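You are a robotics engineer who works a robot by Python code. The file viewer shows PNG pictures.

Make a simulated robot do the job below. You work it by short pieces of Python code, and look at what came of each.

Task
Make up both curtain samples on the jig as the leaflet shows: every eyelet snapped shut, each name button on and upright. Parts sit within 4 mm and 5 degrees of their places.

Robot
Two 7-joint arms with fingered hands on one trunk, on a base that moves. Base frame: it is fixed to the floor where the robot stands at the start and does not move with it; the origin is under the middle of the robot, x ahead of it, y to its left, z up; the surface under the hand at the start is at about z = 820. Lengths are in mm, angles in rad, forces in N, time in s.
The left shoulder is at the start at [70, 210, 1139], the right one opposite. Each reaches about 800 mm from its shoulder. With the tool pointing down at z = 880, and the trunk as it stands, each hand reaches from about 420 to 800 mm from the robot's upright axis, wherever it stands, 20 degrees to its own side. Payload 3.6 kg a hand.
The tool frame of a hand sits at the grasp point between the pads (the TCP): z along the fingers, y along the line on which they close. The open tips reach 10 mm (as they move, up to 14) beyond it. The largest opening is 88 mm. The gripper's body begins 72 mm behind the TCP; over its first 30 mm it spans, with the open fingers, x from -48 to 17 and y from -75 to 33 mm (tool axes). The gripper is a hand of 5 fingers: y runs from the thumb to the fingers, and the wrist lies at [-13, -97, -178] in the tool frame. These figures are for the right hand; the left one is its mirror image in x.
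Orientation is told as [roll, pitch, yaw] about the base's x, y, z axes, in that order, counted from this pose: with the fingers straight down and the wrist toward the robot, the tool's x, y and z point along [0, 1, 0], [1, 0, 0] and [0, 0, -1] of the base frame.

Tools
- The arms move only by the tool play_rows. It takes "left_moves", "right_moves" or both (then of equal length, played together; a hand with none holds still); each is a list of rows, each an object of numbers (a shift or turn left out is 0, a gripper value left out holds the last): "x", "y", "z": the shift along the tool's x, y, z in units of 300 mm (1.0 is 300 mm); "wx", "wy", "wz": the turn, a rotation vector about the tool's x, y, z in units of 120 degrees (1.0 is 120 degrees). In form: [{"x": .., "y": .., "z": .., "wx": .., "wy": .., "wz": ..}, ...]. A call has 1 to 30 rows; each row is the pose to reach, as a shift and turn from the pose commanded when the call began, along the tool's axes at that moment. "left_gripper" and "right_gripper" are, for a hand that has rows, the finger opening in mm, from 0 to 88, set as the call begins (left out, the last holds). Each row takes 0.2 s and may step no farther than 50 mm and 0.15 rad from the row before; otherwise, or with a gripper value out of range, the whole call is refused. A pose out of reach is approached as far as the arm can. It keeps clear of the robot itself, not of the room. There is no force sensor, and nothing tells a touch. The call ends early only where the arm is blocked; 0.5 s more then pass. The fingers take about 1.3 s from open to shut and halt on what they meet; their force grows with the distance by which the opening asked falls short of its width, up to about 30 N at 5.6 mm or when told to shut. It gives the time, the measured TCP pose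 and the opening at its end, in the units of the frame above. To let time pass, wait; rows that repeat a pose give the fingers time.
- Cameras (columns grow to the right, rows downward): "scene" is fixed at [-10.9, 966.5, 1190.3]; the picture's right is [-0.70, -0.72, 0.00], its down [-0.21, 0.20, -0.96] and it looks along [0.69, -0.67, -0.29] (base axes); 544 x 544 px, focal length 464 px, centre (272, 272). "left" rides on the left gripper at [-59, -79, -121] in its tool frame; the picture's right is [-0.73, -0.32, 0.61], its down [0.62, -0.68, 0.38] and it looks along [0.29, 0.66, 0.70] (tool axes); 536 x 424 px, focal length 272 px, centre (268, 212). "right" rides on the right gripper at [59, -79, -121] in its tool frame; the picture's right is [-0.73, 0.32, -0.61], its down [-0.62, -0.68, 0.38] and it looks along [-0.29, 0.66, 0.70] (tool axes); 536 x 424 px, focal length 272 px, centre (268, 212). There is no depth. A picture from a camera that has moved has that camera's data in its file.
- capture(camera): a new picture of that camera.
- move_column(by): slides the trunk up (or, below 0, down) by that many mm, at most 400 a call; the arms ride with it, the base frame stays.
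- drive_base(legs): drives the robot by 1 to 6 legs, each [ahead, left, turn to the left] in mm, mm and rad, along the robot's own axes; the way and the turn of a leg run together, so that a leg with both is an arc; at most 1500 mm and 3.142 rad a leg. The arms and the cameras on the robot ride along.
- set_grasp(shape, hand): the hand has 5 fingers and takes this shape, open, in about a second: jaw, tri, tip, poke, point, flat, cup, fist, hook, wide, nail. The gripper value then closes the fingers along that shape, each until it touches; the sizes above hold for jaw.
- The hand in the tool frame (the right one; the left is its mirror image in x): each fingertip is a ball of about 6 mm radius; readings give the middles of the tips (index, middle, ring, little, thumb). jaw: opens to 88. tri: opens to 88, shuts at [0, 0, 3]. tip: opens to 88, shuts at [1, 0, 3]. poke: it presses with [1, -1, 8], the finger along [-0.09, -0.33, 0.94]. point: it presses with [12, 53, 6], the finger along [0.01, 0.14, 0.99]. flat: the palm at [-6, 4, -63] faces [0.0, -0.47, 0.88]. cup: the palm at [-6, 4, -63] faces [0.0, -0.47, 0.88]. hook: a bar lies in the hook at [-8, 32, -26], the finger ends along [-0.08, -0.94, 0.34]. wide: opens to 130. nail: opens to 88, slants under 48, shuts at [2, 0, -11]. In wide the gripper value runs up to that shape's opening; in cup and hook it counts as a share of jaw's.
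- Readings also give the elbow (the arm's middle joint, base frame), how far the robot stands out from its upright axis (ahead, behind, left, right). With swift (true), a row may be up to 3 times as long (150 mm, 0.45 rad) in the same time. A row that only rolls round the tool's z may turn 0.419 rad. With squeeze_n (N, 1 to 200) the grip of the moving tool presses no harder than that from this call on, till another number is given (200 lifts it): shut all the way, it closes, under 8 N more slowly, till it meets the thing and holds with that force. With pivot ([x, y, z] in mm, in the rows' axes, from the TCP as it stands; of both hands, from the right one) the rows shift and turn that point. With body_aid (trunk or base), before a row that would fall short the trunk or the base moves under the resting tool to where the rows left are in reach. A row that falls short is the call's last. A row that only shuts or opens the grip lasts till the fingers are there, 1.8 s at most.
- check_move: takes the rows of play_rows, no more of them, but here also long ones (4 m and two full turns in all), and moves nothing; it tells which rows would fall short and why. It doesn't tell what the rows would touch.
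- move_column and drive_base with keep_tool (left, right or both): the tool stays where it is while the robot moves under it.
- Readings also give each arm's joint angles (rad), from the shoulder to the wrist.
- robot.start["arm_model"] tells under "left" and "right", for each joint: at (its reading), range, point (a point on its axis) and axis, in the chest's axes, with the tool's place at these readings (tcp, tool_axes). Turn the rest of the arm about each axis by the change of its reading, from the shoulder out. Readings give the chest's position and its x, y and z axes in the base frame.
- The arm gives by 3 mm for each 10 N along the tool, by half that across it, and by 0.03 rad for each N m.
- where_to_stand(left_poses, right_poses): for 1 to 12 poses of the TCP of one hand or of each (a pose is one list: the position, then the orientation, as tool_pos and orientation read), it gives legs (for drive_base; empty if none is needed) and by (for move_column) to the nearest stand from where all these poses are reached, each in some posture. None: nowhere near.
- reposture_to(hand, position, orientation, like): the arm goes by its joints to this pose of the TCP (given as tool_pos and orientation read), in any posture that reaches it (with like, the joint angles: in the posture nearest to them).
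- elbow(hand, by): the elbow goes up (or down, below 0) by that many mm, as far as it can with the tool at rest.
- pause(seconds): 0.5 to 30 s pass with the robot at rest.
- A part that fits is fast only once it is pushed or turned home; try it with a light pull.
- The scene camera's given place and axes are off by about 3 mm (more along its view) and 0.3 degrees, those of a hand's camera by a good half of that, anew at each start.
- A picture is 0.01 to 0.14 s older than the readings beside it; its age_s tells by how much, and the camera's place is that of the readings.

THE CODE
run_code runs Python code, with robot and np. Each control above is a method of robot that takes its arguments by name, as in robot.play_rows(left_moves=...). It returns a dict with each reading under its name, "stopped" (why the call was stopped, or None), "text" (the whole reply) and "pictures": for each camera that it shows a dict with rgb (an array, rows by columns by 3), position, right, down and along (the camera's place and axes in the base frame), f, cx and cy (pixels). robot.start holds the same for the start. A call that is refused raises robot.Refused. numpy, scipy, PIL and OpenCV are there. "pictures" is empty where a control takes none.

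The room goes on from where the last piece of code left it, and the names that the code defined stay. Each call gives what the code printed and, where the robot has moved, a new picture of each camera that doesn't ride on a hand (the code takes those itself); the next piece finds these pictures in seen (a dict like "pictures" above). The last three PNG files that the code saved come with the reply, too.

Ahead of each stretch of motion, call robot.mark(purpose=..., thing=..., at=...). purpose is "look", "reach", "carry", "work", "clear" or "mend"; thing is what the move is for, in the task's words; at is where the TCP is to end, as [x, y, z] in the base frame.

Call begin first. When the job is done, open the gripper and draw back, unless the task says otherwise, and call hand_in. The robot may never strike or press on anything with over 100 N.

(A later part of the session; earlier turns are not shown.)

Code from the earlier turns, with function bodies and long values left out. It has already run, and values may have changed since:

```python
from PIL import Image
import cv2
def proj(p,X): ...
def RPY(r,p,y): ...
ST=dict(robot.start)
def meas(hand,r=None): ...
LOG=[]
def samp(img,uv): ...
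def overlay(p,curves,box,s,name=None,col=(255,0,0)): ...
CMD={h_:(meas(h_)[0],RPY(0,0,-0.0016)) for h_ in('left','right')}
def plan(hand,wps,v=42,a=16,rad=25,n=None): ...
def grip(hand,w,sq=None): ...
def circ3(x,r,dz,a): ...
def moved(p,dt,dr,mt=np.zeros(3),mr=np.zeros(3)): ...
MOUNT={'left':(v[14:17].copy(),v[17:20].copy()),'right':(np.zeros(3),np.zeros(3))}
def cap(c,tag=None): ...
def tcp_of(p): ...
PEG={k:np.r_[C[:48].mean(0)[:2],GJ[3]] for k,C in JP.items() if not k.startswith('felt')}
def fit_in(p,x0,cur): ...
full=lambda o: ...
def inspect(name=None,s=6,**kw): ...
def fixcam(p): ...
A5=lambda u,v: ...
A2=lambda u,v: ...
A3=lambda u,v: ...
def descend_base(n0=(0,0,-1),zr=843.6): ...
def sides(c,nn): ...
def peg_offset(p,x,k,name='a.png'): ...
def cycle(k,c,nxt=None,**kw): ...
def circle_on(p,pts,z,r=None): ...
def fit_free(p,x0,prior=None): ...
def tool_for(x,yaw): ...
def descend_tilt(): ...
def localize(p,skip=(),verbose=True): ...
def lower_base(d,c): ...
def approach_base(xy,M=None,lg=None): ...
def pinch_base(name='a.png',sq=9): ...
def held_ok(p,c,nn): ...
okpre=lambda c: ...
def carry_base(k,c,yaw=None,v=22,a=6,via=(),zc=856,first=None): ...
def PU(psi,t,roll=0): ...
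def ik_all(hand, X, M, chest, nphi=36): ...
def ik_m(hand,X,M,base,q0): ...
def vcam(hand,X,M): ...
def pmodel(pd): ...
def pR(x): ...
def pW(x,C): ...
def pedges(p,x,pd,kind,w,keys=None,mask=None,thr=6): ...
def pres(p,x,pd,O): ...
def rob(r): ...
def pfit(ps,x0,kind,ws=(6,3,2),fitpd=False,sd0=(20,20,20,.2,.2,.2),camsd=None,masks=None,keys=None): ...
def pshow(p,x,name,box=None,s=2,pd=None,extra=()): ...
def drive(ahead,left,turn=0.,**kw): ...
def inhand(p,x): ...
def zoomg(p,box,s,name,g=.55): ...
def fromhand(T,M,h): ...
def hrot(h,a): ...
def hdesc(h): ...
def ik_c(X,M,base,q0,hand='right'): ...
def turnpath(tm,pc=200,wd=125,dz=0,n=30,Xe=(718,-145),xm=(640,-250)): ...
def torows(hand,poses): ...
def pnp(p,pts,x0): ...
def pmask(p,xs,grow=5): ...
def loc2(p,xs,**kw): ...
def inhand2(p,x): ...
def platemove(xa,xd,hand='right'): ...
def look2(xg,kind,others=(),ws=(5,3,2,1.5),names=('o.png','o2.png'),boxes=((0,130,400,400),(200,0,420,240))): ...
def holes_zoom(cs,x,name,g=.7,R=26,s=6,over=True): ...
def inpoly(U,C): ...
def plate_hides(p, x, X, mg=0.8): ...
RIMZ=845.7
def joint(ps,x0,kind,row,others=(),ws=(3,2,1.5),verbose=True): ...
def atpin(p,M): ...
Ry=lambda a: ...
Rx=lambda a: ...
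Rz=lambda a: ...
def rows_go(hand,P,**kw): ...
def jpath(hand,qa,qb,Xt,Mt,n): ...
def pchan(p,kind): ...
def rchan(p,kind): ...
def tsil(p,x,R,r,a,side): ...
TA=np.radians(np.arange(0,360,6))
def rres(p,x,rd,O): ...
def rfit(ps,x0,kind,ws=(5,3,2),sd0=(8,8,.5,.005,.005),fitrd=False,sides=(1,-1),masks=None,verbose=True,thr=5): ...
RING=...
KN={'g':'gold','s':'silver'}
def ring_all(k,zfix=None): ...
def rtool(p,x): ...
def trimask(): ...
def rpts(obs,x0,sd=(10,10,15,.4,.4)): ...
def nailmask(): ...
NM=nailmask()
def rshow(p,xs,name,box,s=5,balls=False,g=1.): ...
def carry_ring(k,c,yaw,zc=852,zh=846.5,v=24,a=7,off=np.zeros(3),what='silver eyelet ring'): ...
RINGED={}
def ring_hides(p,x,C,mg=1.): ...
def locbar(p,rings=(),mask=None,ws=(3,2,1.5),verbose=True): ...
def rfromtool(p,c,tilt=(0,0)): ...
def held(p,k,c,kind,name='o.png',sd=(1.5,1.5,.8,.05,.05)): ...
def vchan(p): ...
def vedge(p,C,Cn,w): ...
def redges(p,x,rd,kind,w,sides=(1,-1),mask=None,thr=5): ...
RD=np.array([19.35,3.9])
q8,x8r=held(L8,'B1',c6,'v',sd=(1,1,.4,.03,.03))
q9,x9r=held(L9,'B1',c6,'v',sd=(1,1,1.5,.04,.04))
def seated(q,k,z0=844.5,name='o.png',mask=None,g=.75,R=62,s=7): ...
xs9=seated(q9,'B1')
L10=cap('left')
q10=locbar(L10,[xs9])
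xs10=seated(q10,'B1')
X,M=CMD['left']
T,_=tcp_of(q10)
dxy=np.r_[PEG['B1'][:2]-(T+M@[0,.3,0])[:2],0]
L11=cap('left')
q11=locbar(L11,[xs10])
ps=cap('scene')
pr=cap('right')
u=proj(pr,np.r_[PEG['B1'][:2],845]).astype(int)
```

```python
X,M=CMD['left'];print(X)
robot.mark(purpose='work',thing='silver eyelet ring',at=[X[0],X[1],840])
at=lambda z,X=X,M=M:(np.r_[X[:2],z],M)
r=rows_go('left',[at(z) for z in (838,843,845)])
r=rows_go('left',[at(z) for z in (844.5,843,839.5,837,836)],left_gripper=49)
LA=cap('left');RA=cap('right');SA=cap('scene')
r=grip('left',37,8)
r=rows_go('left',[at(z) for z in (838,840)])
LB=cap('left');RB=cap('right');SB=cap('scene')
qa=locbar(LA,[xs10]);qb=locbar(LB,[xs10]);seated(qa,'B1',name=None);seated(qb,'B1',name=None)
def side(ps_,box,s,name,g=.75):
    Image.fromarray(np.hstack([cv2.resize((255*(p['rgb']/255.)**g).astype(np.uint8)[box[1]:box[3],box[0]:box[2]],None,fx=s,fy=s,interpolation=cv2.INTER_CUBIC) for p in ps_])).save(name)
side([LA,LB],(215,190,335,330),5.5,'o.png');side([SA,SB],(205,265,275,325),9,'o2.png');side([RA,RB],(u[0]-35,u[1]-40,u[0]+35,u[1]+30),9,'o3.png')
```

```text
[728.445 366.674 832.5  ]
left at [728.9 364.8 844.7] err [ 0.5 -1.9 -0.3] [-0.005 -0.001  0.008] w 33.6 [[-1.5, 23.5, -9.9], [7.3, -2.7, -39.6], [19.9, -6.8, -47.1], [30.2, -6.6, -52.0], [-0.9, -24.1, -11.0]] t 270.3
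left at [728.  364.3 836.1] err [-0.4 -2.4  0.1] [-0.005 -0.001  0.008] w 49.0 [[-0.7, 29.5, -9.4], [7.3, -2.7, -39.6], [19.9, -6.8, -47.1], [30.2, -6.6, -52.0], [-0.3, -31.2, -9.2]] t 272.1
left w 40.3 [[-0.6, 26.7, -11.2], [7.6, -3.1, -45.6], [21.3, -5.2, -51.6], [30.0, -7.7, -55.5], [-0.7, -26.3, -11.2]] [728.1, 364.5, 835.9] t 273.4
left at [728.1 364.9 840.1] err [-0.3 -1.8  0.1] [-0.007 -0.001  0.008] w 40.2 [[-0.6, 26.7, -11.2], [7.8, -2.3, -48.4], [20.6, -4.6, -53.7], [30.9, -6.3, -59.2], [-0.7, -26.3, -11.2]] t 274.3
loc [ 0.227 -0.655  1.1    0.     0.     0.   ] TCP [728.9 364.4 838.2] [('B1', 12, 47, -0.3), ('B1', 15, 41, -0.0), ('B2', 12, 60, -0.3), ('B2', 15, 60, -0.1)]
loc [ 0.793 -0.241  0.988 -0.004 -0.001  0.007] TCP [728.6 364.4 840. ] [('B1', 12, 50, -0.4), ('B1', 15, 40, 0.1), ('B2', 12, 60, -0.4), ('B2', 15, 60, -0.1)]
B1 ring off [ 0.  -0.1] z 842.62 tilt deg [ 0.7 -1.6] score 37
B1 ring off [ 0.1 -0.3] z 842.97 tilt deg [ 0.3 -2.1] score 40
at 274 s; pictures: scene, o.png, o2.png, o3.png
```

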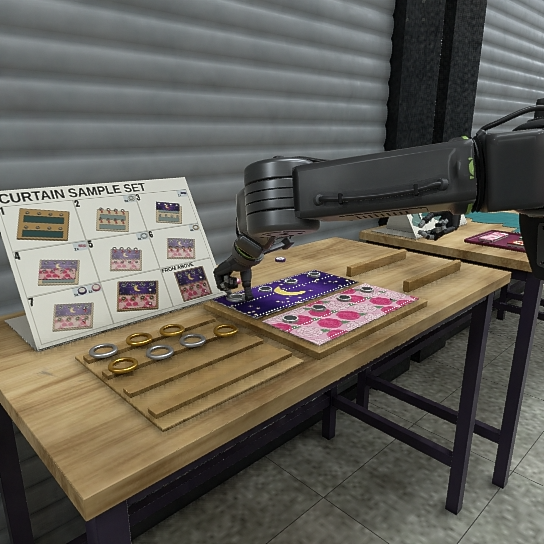

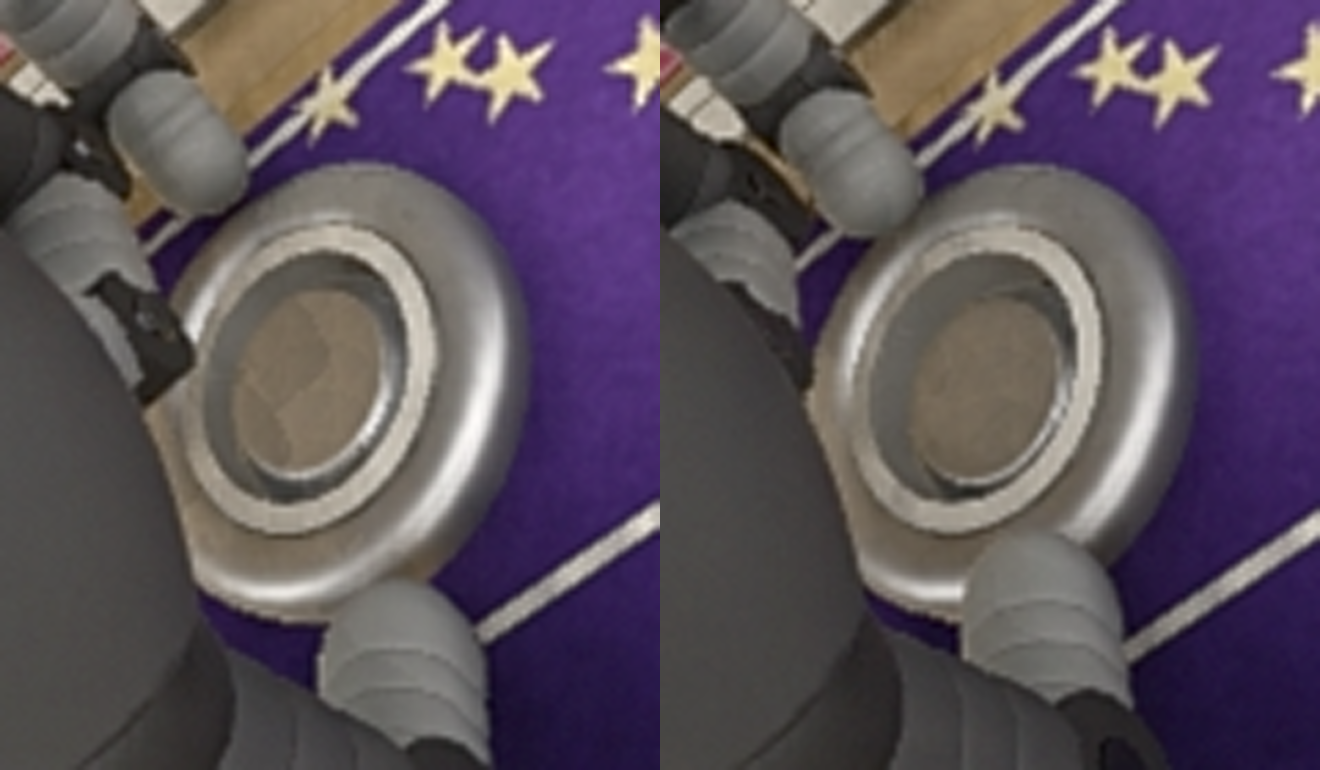

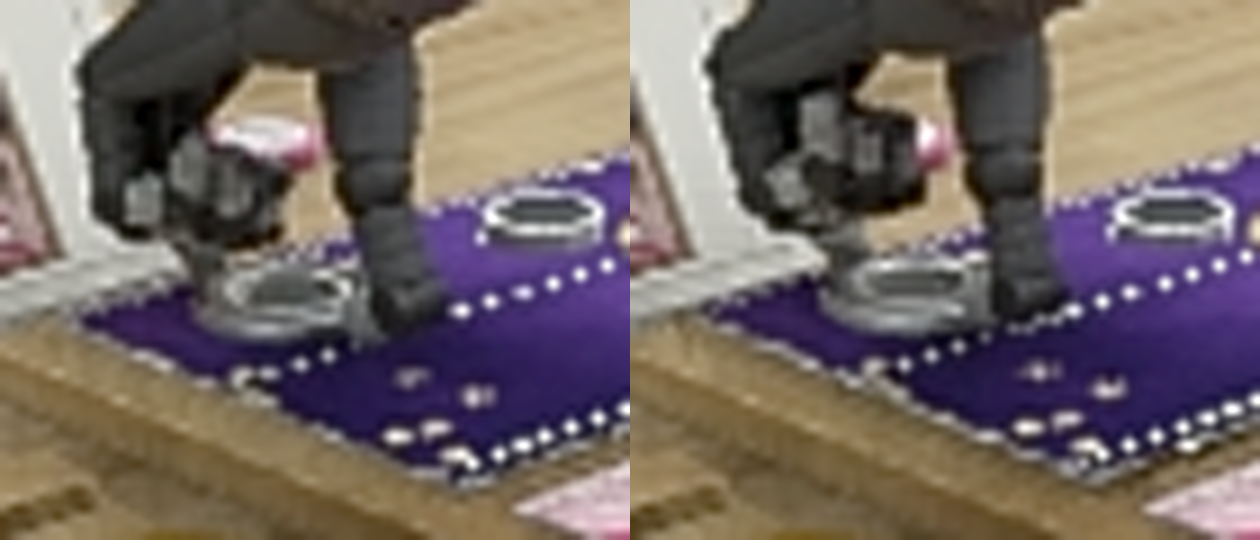

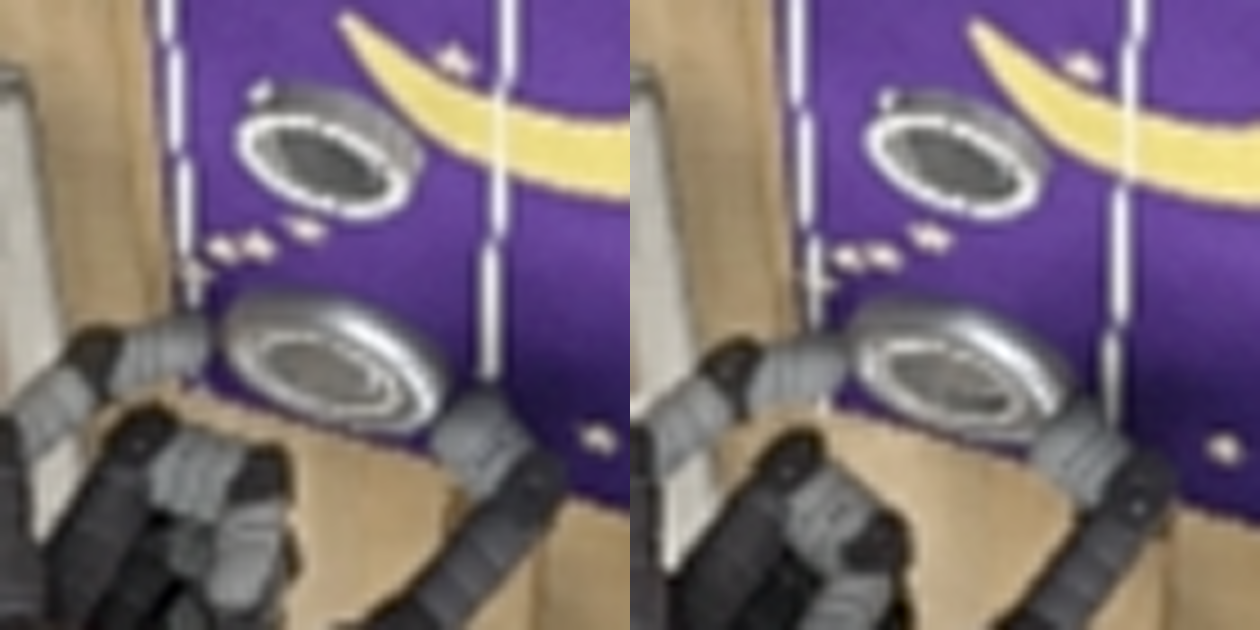

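```python
r=rows_go('left',[at(z) for z in (837,835.5)])
RINGED['B1']=np.r_[PEG['B1'][:2],842.6,0,0]
CMD['left']=(CMD['left'][0]+[0,-2.2,.2],CMD['left'][1])
RD=np.array([19.35,3.9]);ZR=835.9;RW=np.array([-.5,.5,-6.2])
def to_ring(k,what,yaw=0.,lg=49,zt=853,zh=848,pre=()):
    X,M=CMD['left'];M2=RPY(0,0,yaw);tg=np.r_[RING[k][:2]-(M2@RW)[:2],zh]
    robot.mark(purpose='reach',thing=what,at=[tg[0],tg[1],830])
    P=list(pre)+plan('left',[(np.r_[X[:2],zt],M),(np.r_[tg[:2],zt+4],M2),(tg,M2)],v=42,a=12,rad=10)
    r=rows_go('left',P,left_gripper=lg)
    p=cap('left');x=rfit([p],np.r_[RING[k][:2],ZR,0,0],KN[k[0]],ws=(6,4),sd0=(4,4,.7,.005,.005),masks=[NM],verbose=False)
    x=rfit([p],x,'v',ws=(2,1.5),sd0=(2,2,.7,.005,.005),masks=[NM],thr=6);print('in tool',rtool(p,x));rshow(p,[x],'a.png',(200,180,360,350),4)
    return p,x
robot.mark(purpose='clear',thing='silver eyelet ring',at=list(CMD['left'][0]+[0,0,18]))
p,x=to_ring('s2','silver eyelet ring',pre=[CMD['left']])
ps=cap('scene');rshow(ps,[],'o2.png',(205,265,275,325),14,g=.7);
```

```text
left at [728.7 365.7 837.3] err [ 0.3 -1.   1.8] [-0.007 -0.003  0.008] w 40.2 [[-0.6, 26.7, -11.2], [7.8, -2.3, -48.4], [21.5, -4.1, -54.6], [31.4, -5.0, -59.9], [-0.7, -26.3, -11.2]] t 275.0
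left at [627.7 547.9 846.9] err [-2.8 -0.5 -1.1] [-0.005 -0.003  0.008] w 49.3 [[0.5, 30.2, -10.2], [6.7, -3.4, -39.6], [21.2, -7.0, -47.0], [31.7, -5.6, -51.8], [0.2, -31.4, -9.7]] t 278.9
v [630.012 546.639 835.817   0.      0.001] rd  sd [0.309 0.186 0.459 0.005 0.005] [(78, 0.24)]
in tool (array([-0.7,  0.4, 11.2]), array([-0. ,  0.2]))
at 279 s; pictures: scene, a.png, o2.png
```

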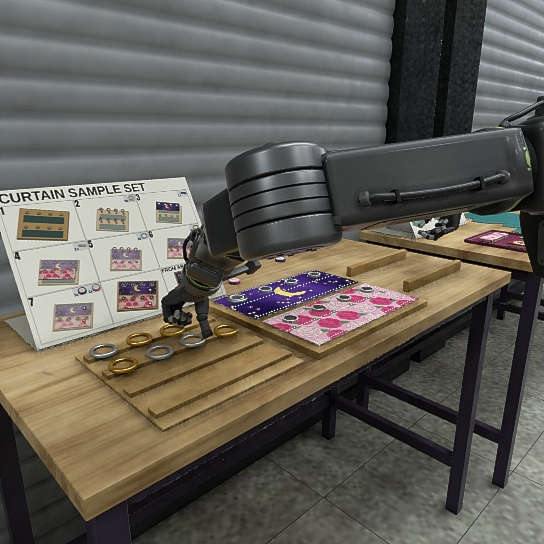

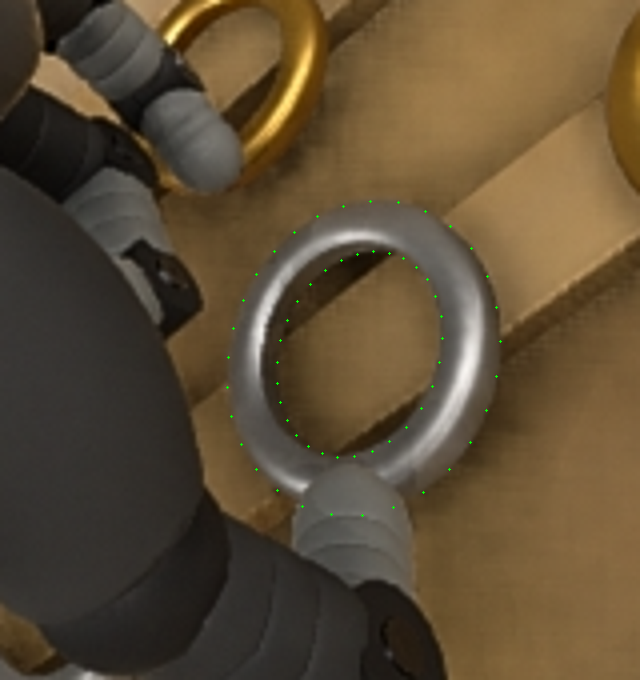

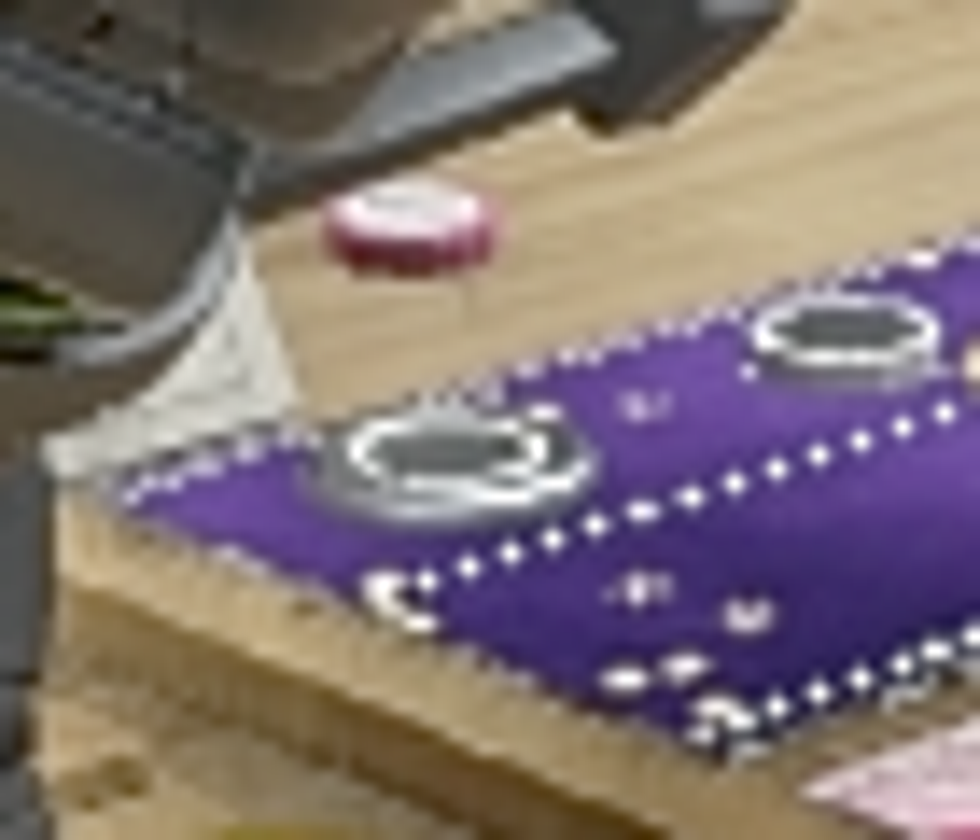

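```python
def pick_ring(p,x):
    T,M=tcp_of(p);d=x[:3]-(T+M@RW);assert np.abs(d[:2]).max()<4 and -22<d[2]<-13,d
    X,M=CMD['left'];rows_go('left',[(X+d*[a,a,b],M) for a,b in((.7,.18),(1,.5),(1,.82),(1,1.))])
    p=cap('left');x=rfit([p],rfromtool(p,RW),'v',ws=(3,2,1.5),sd0=(2,2,1.,.02,.02),masks=[NM],thr=6,verbose=False);c,t=rtool(p,x);print('before',c,t)
    if not(abs(c[0]-RW[0])<1.6 and abs(c[1]-RW[1])<2.2 and -8.3<c[2]<-4.5 and np.abs(t).max()<4):
        rshow(p,[x],'b.png',(190,170,350,350),4);return None
    r=grip('left',37,7)
    p=cap('left');x=rfit([p],rfromtool(p,[-.4,.9,-6.5]),'v',ws=(3,2,1.5),sd0=(2,2,.7,.04,.04),masks=[NM],thr=6,verbose=False);c,t=rtool(p,x);print('held',c,t)
    rshow(p,[x],'b.png',(190,170,350,350),4)
    return c if 38.5<r['left_grip_width']<44 and abs(c[0])<2.2 and np.abs(t).max()<5 else None
c=pick_ring(p,x)
if c is not None:
    r=carry_ring('B2',c,0.,v=28,a=8);q,xh=held(cap('left'),'B2',c,'v',sd=(1,1,.4,.03,.03))
```

```text
left at [628.4 547.5 830.9] err [-2.  -0.7  0.3] [-0.005 -0.003  0.008] w 49.3 [[0.5, 30.2, -10.2], [6.7, -3.4, -39.6], [21.2, -7.0, -47.0], [31.7, -5.6, -51.8], [0.2, -31.4, -9.7]] t 280.2
before [ 0.2  0.5 -6. ] [-0.6  1.3]
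left w 40.8 [[-1.2, 26.2, -10.7], [6.9, -2.4, -44.7], [21.0, -5.6, -51.5], [29.4, -5.9, -55.8], [-0.2, -26.8, -10.5]] [628.4, 547.3, 831.2] t 281.5
held [ 0.9  0.3 -6.2] [-1.3  2.4]
left n 15 at [731.4 278.1 846. ] err [ 1.5  0.8 -0.5] [-0.004 -0.003  0.008] w 40.8 t 285.6
loc [ 0.053 -1.08  -0.05   0.001  0.001  0.001] TCP [731.  276.4 847.5] [('B1', 12, 41, -0.1), ('B1', 15, 22, 0.1), ('B2', 12, 21, -0.2), ('B2', 15, 19, -0.0), ('B3', 12, 60, -0.3), ('B3', 15, 60, -0.2)]
v [731.541 277.227 853.707   0.019   0.038] rd  sd [0.307 0.214 0.372 0.02  0.017] [(39, 0.25)]
in tool (array([ 0.8,  0.5, -6.2]), array([-1.1,  2.3])) offset from barrel [ 1.34 -1.01] z 853.7
at 286 s; pictures: scene, b.png, o.png
```

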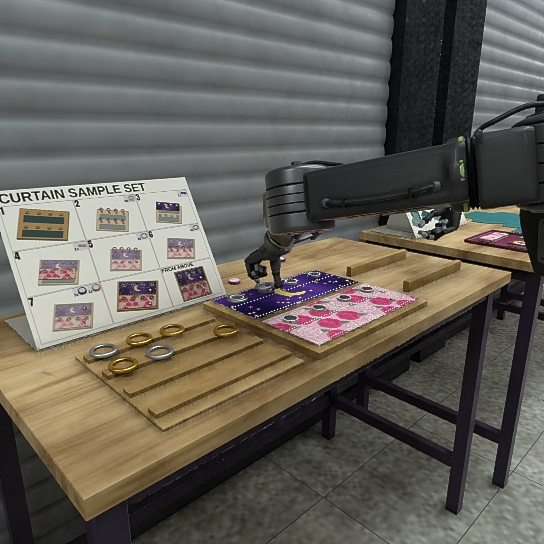

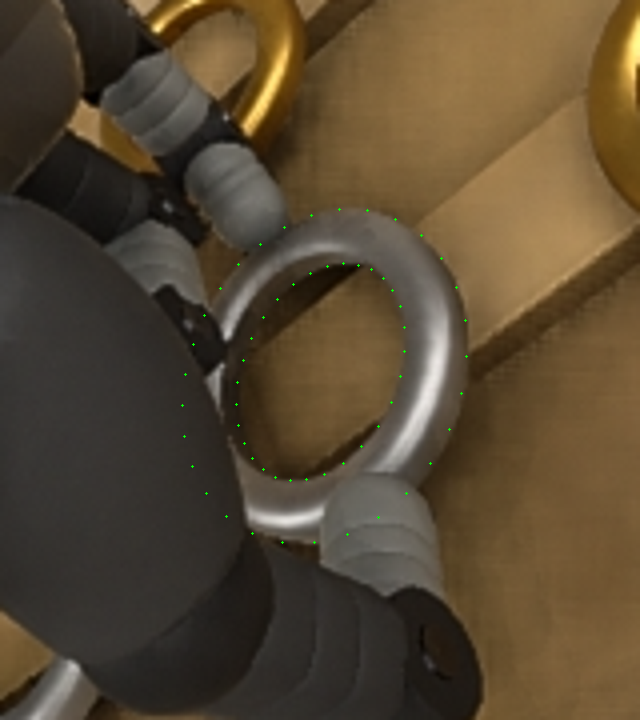

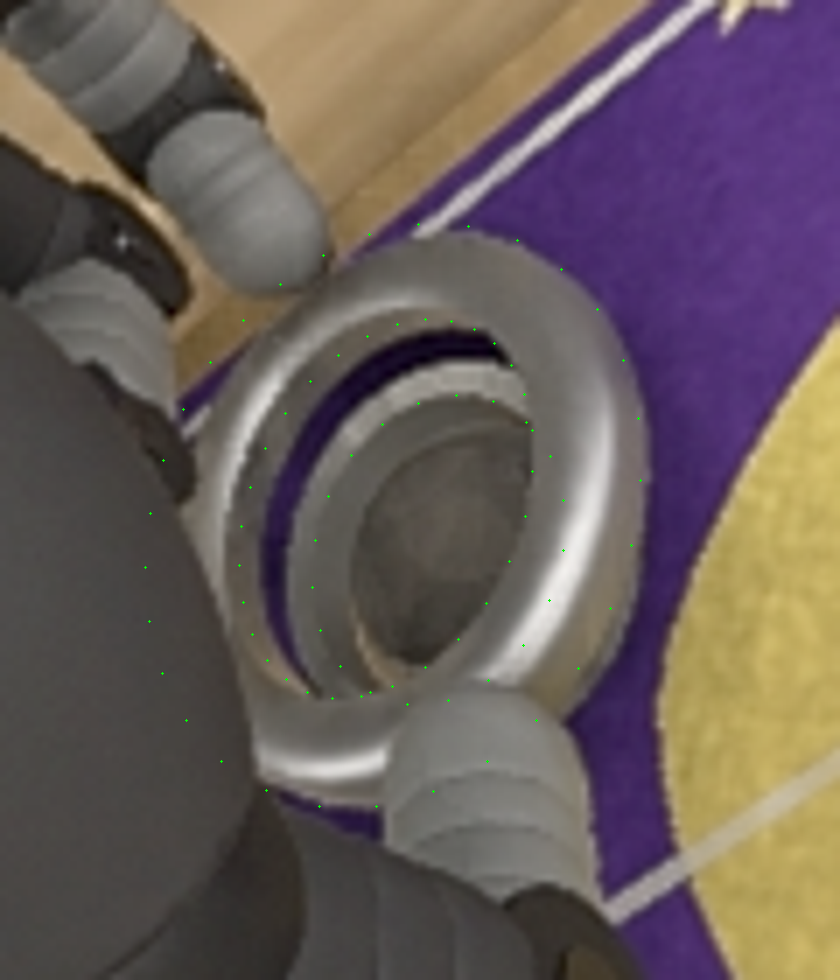

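```python
def rscore(p,x,mask):
    sc=[]
    for sd in(1,-1):
        C,n=tsil(p,x,*RD,TA,sd);u=proj(p,C);ok=mask[u[:,1].astype(int).clip(0,423),u[:,0].astype(int).clip(0,535)]==0
        t=np.roll(u,-1,0)-np.roll(u,1,0);nn=np.stack([t[:,1],-t[:,0]],1);nn/=np.linalg.norm(nn,axis=1)[:,None]
        g=np.sqrt(sum((samp(c,u+.8*nn)-samp(c,u-.8*nn))**2 for c in vchan(p)));sc.append(np.minimum(g[ok],45))
    return np.concatenate(sc).mean()
def held(p,k,c,name='o.png'):
    vchan(p);T,M=tcp_of(p);best=None
    for ro in np.radians(np.arange(-24,25,4)):
        for dx in(-1.5,-.75,0,.75,1.5):
            for dz in(-.7,0,.7):
                x=rfromtool(p,c+[dx,0,dz],(M@[0,ro,0])[:2]);s_=rscore(p,x,NM)
                if best is None or s_>best[0]:best=(s_,x,c+[dx,0,dz])
    q=locbar(p,[best[1]]);x0=rfromtool(q,best[2],best[1][3:])
    x=rfit([q],x0,'v',ws=(2.5,2,1.5),sd0=(1,1,.5,.05,.04),masks=[NM],thr=8);print('score %.0f'%rscore(q,x,NM),'in tool',rtool(q,x),'offset from barrel',np.round(x[:2]-PEG[k][:2],2),'z %.1f'%x[2])
    if name:
        Cs=[tsil(q,x,*RD,TA[::2],s_)[0] for s_ in(1,-1)]+[circ3(np.r_[PEG[k][:2],RIMZ,0,0],12.65,0,TA[::3])]
        qq=dict(q);qq['rgb']=(255*(q['rgb']/255.)**.75).astype(np.uint8);overlay(qq,Cs,(215,190,335,330),6,name,(0,255,0))
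    return q,x
pH=moved(LOG[-1],np.zeros(3),np.zeros(3),*MOUNT['left']);q,xh=held(pH,'B2',c)
```

```text
loc [ 0.048 -1.067 -0.039  0.001  0.001  0.001] TCP [731.  276.4 847.5] [('B1', 12, 41, -0.1), ('B1', 15, 22, 0.1), ('B2', 12, 22, -0.2), ('B2', 15, 20, -0.1), ('B3', 12, 60, -0.3), ('B3', 15, 60, -0.2)]
v [731.892 277.234 854.55    0.169   0.004] rd  sd [0.349 0.194 0.461 0.025 0.014] [(41, 0.34)]
score 25 in tool (array([ 0.8,  0.9, -7.1]), array([-9.6,  0.3])) offset from barrel [ 1.69 -1.  ] z 854.6
at 286 s; pictures: o.png
```

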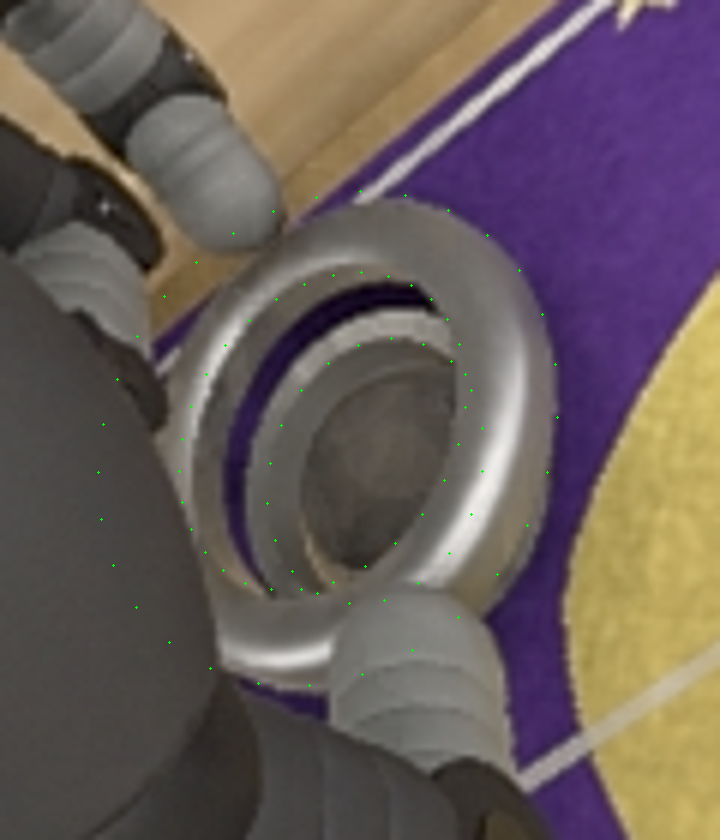

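```python
o_=np.array([(340,265),(400,235),(460,232),(520,243),(580,285),(630,370),(650,470),(640,590),(600,680),(340,805),(280,790),(215,400),(250,335),(290,298)])/7+[215,190]
i_=np.array([(510,360),(480,335),(440,328),(390,335),(340,370),(295,430),(268,500),(260,570),(275,650),(320,698),(400,690),(470,620),(515,530),(532,430)])/7+[215,190]
xx=rpts([(q,o_,1),(q,i_,-1)],rfromtool(q,c),sd=(2,2,2,.4,.2));print(xx,rtool(q,xx))
xx=rfit([q],xx,'v',ws=(2,1.5),sd0=(1,1,1,.05,.04),masks=[NM],thr=8);print(rtool(q,xx),rscore(q,xx,NM),xx[:2]-PEG['B2'][:2])
rshow(q,[xx],'o.png',(215,190,335,330),6,g=.75)
ps=cap('scene');rshow(ps,[],'o2.png',(235,255,305,315),14,g=.7);
pr=cap('right');u=proj(pr,np.r_[PEG['B2'][:2],850]).astype(int);rshow(pr,[],'o3.png',(u[0]-35,u[1]-30,u[0]+35,u[1]+30),14,g=.7);print(ST['left_fingertips'])
```

```text
[731.583 277.296 852.005  -0.021   0.053] (array([ 0.9,  0.6, -4.5]), array([1.2, 3.1]))
v [731.439 277.257 852.43    0.      0.11 ] rd  sd [0.434 0.262 0.64  0.016 0.009] [(61, 0.3)]
(array([ 0.8,  0.4, -4.9]), array([-0. ,  6.4])) 31.140451903008575 [ 1.238 -0.978]
[[-1.2, 26.2, -10.7], [7.3, -2.0, -48.8], [21.1, -4.1, -55.2], [31.4, -3.2, -58.7], [-1.1, -25.7, -10.6]]
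at 286 s; pictures: o.png, o2.png, o3.png
```

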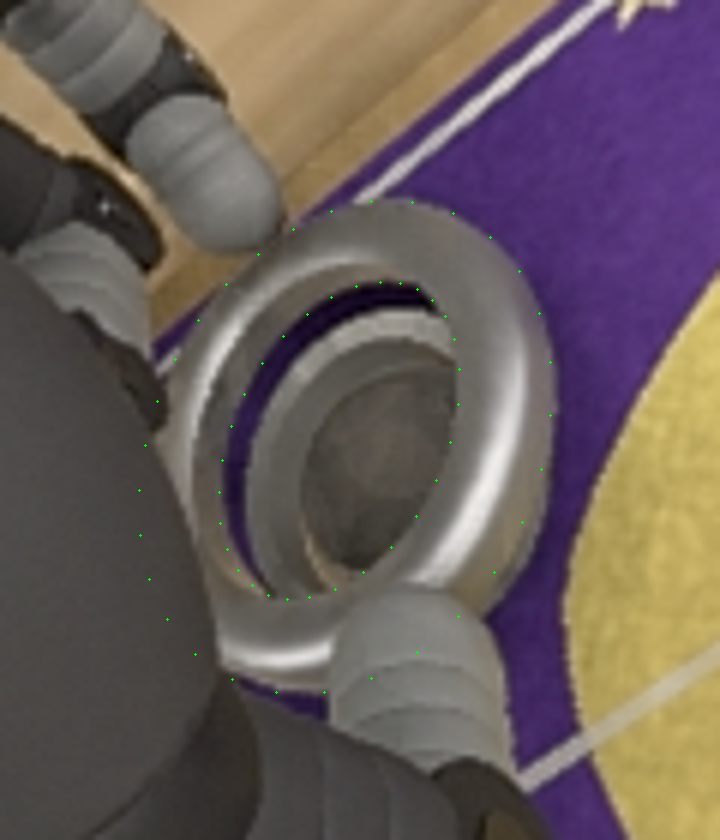

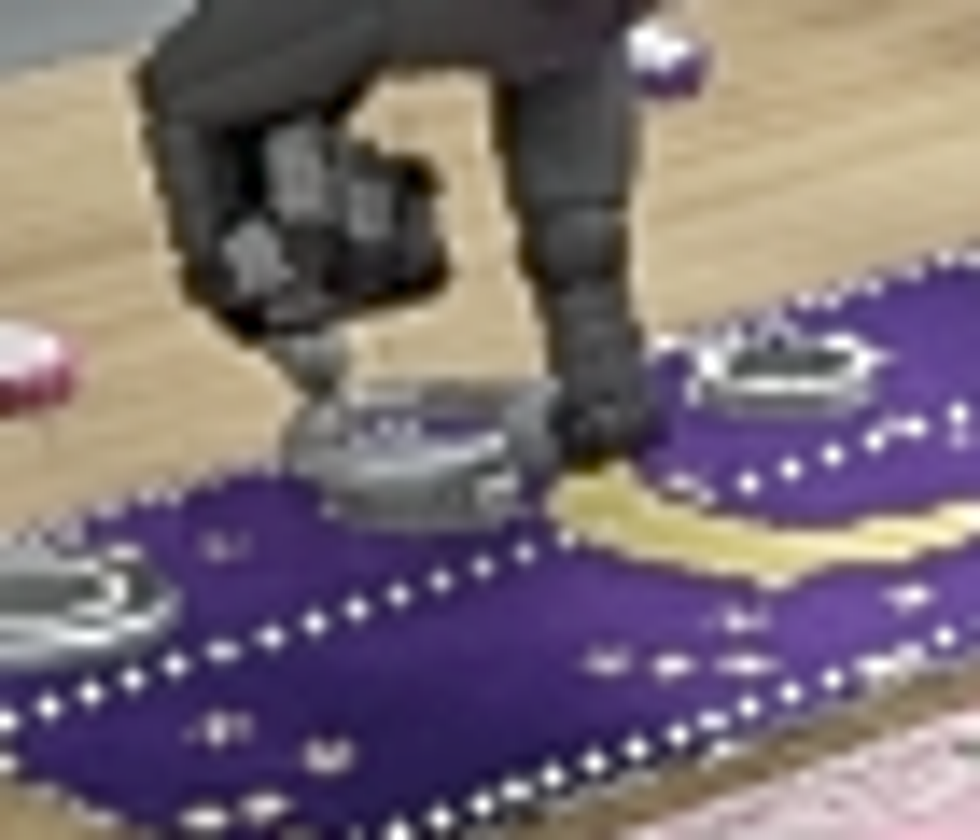

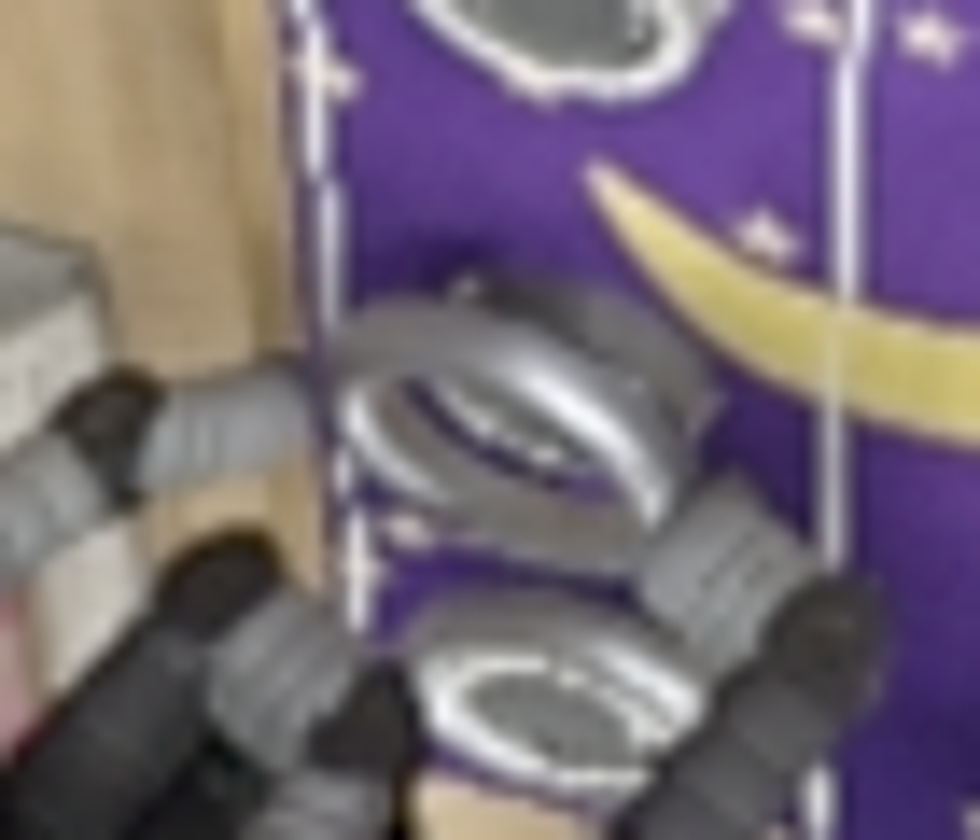

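```python
def held(p,k,c,name='o.png'):
    vchan(p);T,M=tcp_of(p);best=None
    for ro in np.radians(np.arange(-12,13,4)):
      for pi_ in np.radians((-3,0,3,6,9)):
        for dx in(-1.,0,1.):
            for dz in(-.7,0,.7,1.4):
                x=rfromtool(p,c+[dx,0,dz],(M@[pi_,ro,0])[:2]);s_=rscore(p,x,NM)
                if best is None or s_>best[0]:best=(s_,x,c+[dx,0,dz])
    q=locbar(p,[best[1]],verbose=False);x0=rfromtool(q,best[2],best[1][3:])
    x=rfit([q],x0,'v',ws=(2.5,2,1.5),sd0=(1,1,.5,.05,.04),masks=[NM],thr=8,verbose=False);print('TCP',np.round(tcp_of(q)[0],1),'score %.0f'%rscore(q,x,NM),'in tool',rtool(q,x),'offset from barrel',np.round(x[:2]-PEG[k][:2],2),'z %.1f'%x[2])
    if name:
        Cs=[tsil(q,x,*RD,TA[::2],s_)[0] for s_ in(1,-1)]+[circ3(np.r_[PEG[k][:2],RIMZ,0,0],12.65,0,TA[::3])]
        qq=dict(q);qq['rgb']=(255*(q['rgb']/255.)**.75).astype(np.uint8);overlay(qq,Cs,(215,190,335,330),6,name,(0,255,0))
    return q,x
def lower_ring(k,xh,zt=845.2,name='o.png'):
    d=np.r_[PEG[k][:2]-xh[:2],0];X,M=CMD['left'];dz=xh[2]-zt
    rows_go('left',[(X+d+[0,0,-dz*f],M) for f in (.05,.4,.75,1.)])
    p=cap('left');q=locbar(p,[np.r_[PEG[k][:2],846,0,0]],verbose=False);print('TCP',np.round(tcp_of(q)[0],1));return q,seated(q,k,name=name)
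q,xs_=lower_ring('B2',xx)
```

```text
left at [729.5 278.4 839.2] err [ 0.8  0.1 -0.1] [-0.004 -0.003  0.008] w 40.8 [[-1.2, 26.2, -10.7], [7.3, -2.0, -48.8], [21.1, -4.1, -55.2], [31.4, -3.2, -58.7], [-1.1, -25.7, -10.6]] t 286.8
TCP [729.8 278.  840.7]
B2 ring off [-0.2  0.4] z 846.65 tilt deg [2.9 2.5] score 37
at 287 s; pictures: scene, o.png
```

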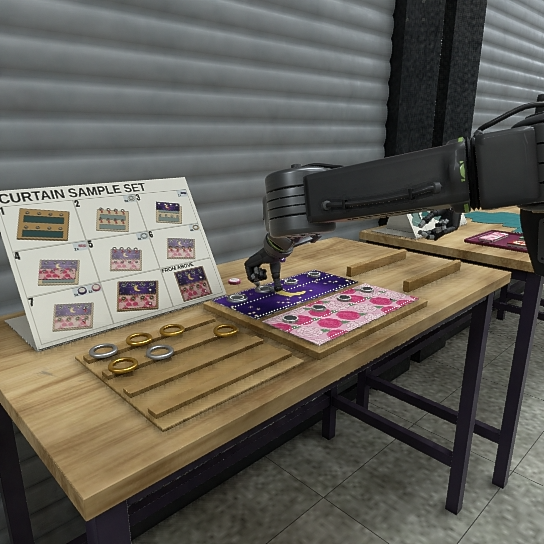

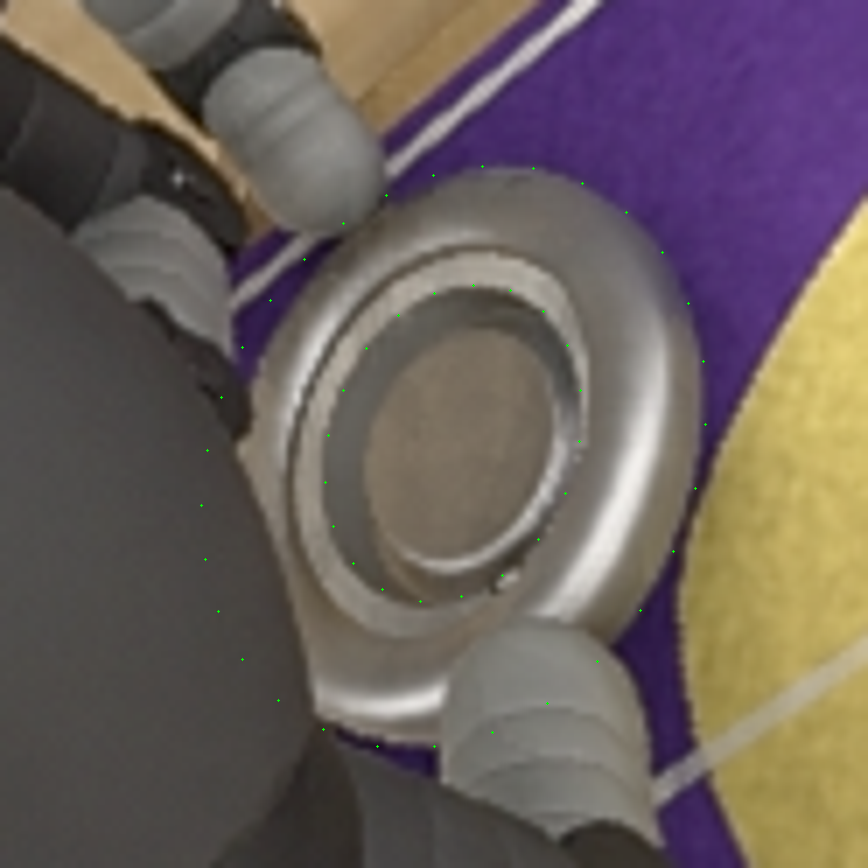

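```python
def let_go(k,what,name='o.png',z=848):
    X,M=CMD['left'];robot.mark(purpose='work',thing=what,at=[X[0],X[1],840])
    rows_go('left',[(np.r_[X[:2],X[2]+(z-X[2])*f],M) for f in (0,.1,.5,1.)],left_gripper=48)
    p=cap('left');q=locbar(p,[np.r_[PEG[k][:2],844,0,0]],verbose=False);print('TCP',np.round(tcp_of(q)[0],1));return q,seated(q,k,name=name)
q,xs_=let_go('B2','silver eyelet ring')
pr=cap('right');u=proj(pr,np.r_[PEG['B2'][:2],850]).astype(int);rshow(pr,[],'o3.png',(u[0]-35,u[1]-30,u[0]+35,u[1]+30),14,g=.7);
```

```text
left at [728.  280.3 848.1] err [-0.7  2.   0.1] [-0.004 -0.003  0.01 ] w 47.5 [[0.2, 29.9, -10.2], [6.9, -3.7, -39.6], [20.7, -6.9, -47.3], [31.1, -6.4, -52.2], [-0.4, -30.4, -11.4]] t 288.8
TCP [729.8 277.8 848.7]
B2 ring off [-0.1  0.1] z 844.11 tilt deg [1.3 3. ] score 36
at 289 s; pictures: scene, o.png, o3.png
```

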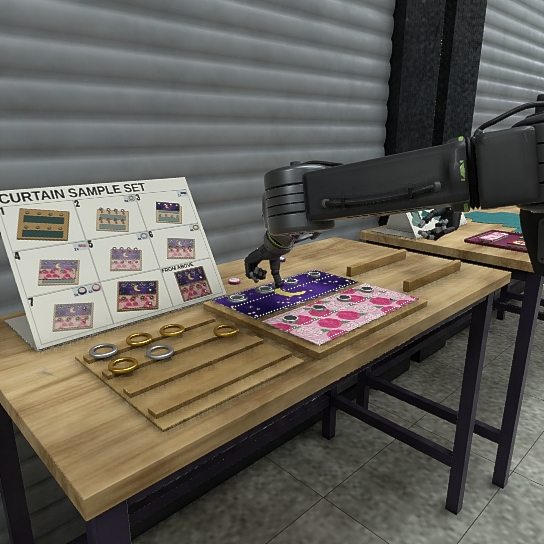

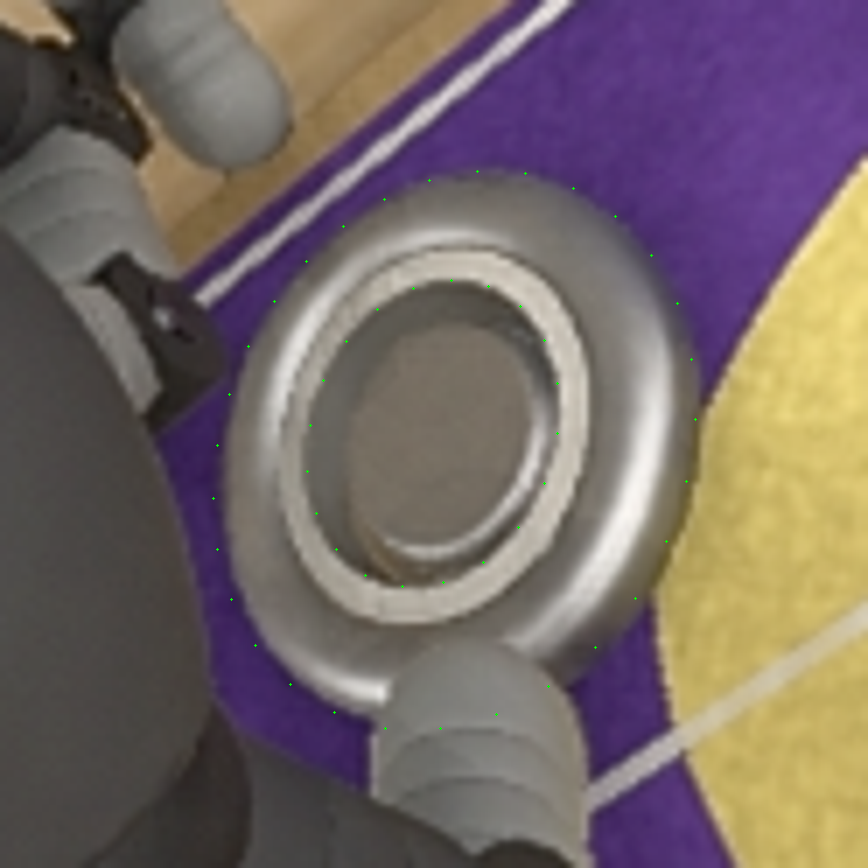

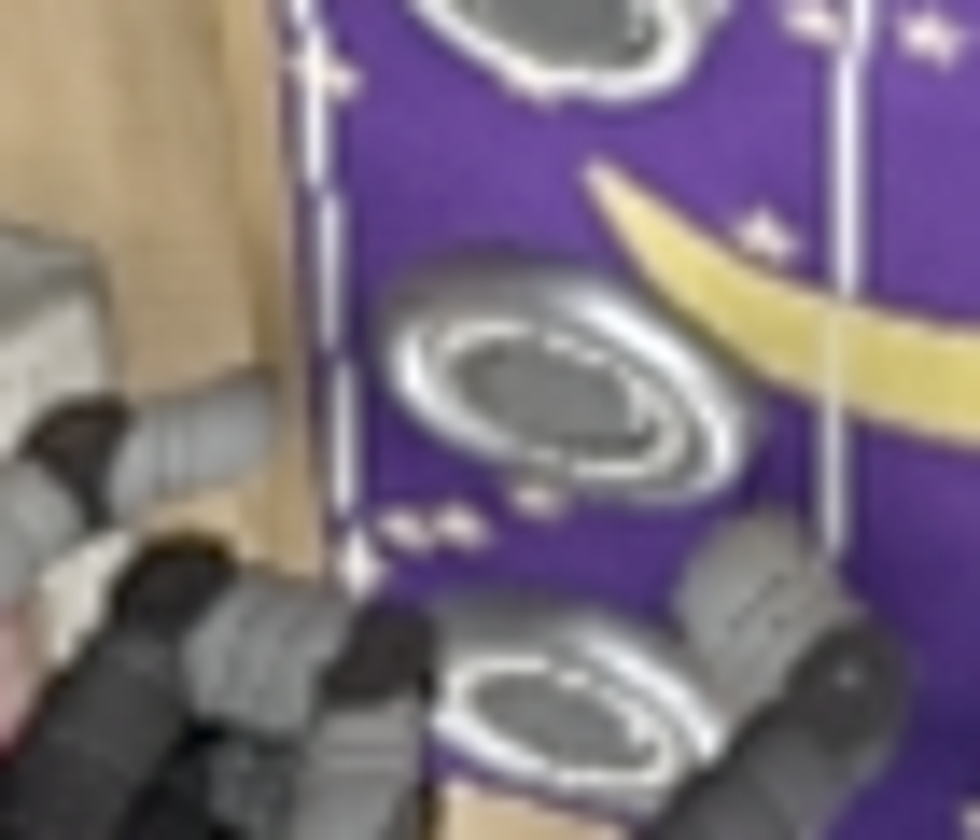

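```python
def seated(q,k,name='o.png',mask=None,g=.75,R=62,s=6,kind=None):
    if mask is None:
        mask=np.zeros((424,536),np.uint8)
        cv2.fillPoly(mask,[np.array([(0,190),(150,145),(200,145),(235,175),(262,208),(266,228),(256,236),(243,234),(254,252),(246,266),(256,305),(268,305),(275,288),(295,288),(305,300),(312,335),(310,372),(270,375),(170,320),(110,424),(0,424)])],1)
    vchan(q);sc=[]
    zs=np.arange(841,848.1,.25)
    for z in zs:
        x=np.r_[PEG[k][:2],z,0,0];C,n=tsil(q,x,*RD,TA,1);u=proj(q,C);ok=mask[u[:,1].astype(int).clip(0,423),u[:,0].astype(int).clip(0,535)]==0
        t=np.roll(u,-1,0)-np.roll(u,1,0);nn=np.stack([t[:,1],-t[:,0]],1);nn/=np.linalg.norm(nn,axis=1)[:,None]
        sc.append(np.minimum(np.sqrt(sum((samp(c,u+.8*nn)-samp(c,u-.8*nn))**2 for c in vchan(q))),60)[ok].mean())
    z=zs[np.argmax(sc)]
    x=rfit([q],np.r_[PEG[k][:2],z,0,0],'v',ws=(3,2,1.5),sd0=(.25,.25,3,.03,.03),sides=(1,),masks=[mask],thr=8,verbose=False)
    print(k,'level scan z %.2f (%.0f)'%(z,max(sc)),'| fit off',np.round(x[:2]-PEG[k][:2],1),'z %.2f'%x[2],'tilt deg',np.round(np.degrees(x[3:]),1))
    if name:
        c=proj(q,x[:3]).astype(int);qq=dict(q);qq['rgb']=(255*(q['rgb']/255.)**g).astype(np.uint8)
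        overlay(qq,[tsil(q,x,*RD,TA[::2],1)[0],circ3(np.r_[PEG[k][:2],RIMZ,0,0],12.65,0,TA[::3])],(c[0]-R,c[1]-R,c[0]+R,c[1]+R),s,name,(0,255,0))
    return x
for qq in (q9,q10,q11,qa):seated(qq,'B1',None)
qB2a=q;xs_=seated(q,'B2')
```

```text
B1 level scan z 842.50 (48) | fit off [-0. -0.] z 842.31 tilt deg [-1.1 -0.5]
B1 level scan z 842.50 (60) | fit off [ 0.  -0.3] z 842.71 tilt deg [ 0.2 -0.4]
B1 level scan z 842.50 (54) | fit off [ 0.1 -0.2] z 842.53 tilt deg [ 0.2 -1.6]
B1 level scan z 842.25 (59) | fit off [-0.1 -0.1] z 842.73 tilt deg [ 0.6 -1.3]
B2 level scan z 843.25 (54) | fit off [0.  0.2] z 843.35 tilt deg [-0.2  0.8]
at 289 s; pictures: o.png
```

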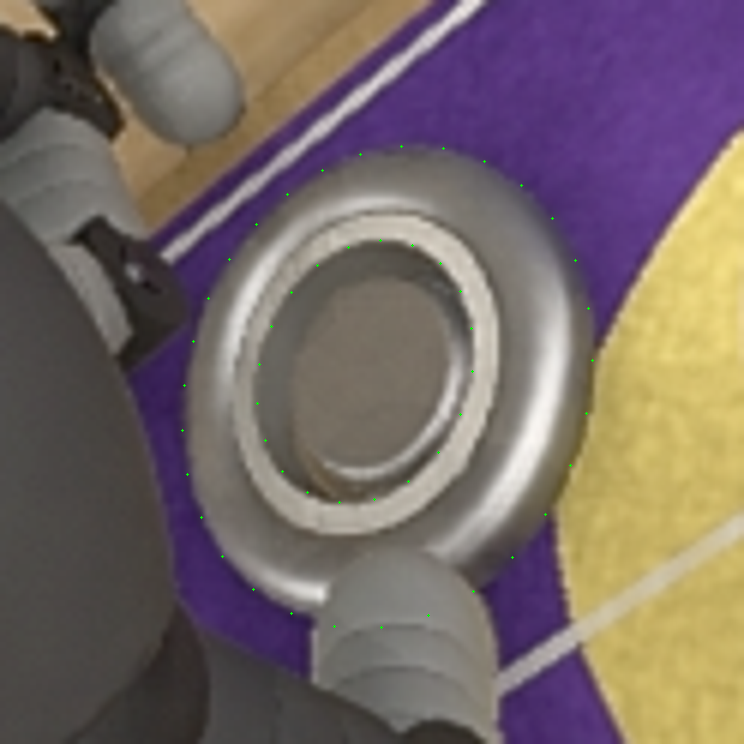

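```python
def press_ring(k,q,what,depth=12.,name='o.png'):
    X,M=CMD['left'];T,_=tcp_of(q);T=(T*2+meas('left')[0])/3;dxy=np.r_[PEG[k][:2]-(T+M@[-.5,0,0])[:2],0]*.8;dz=T[2]-843.3+depth
    robot.mark(purpose='work',thing=what,at=list(X+dxy+[0,0,-(T[2]-841)]))
    r=rows_go('left',[(X+dxy*a+[0,0,-dz*f],M) for a,f in ((.6,.05),(1,.22),(1,.48),(1,.76),(1,1.))],left_gripper=34,squeeze_n=16)
    p=cap('left');q=locbar(p,[np.r_[PEG[k][:2],843,0,0]],verbose=False);print('TCP',np.round(tcp_of(q)[0],1));return q,seated(q,k,name=name)
q,xs_=press_ring('B2',q,'silver eyelet ring')
```

```text
left at [729.7 278.2 839.5] err [ 0.2 -0.2  8.7] [-0.006 -0.009  0.007] w 34.6 [[-0.7, 21.6, -12.6], [7.7, -4.2, -39.4], [21.2, -5.7, -46.0], [31.1, -6.4, -52.2], [-1.8, -22.6, -13.2]] t 290.5
TCP [730.1 277.  841. ]
B2 level scan z 843.50 (49) | fit off [-0.   0.1] z 843.35 tilt deg [0.7 1.4]
at 290 s; pictures: scene, o.png
```

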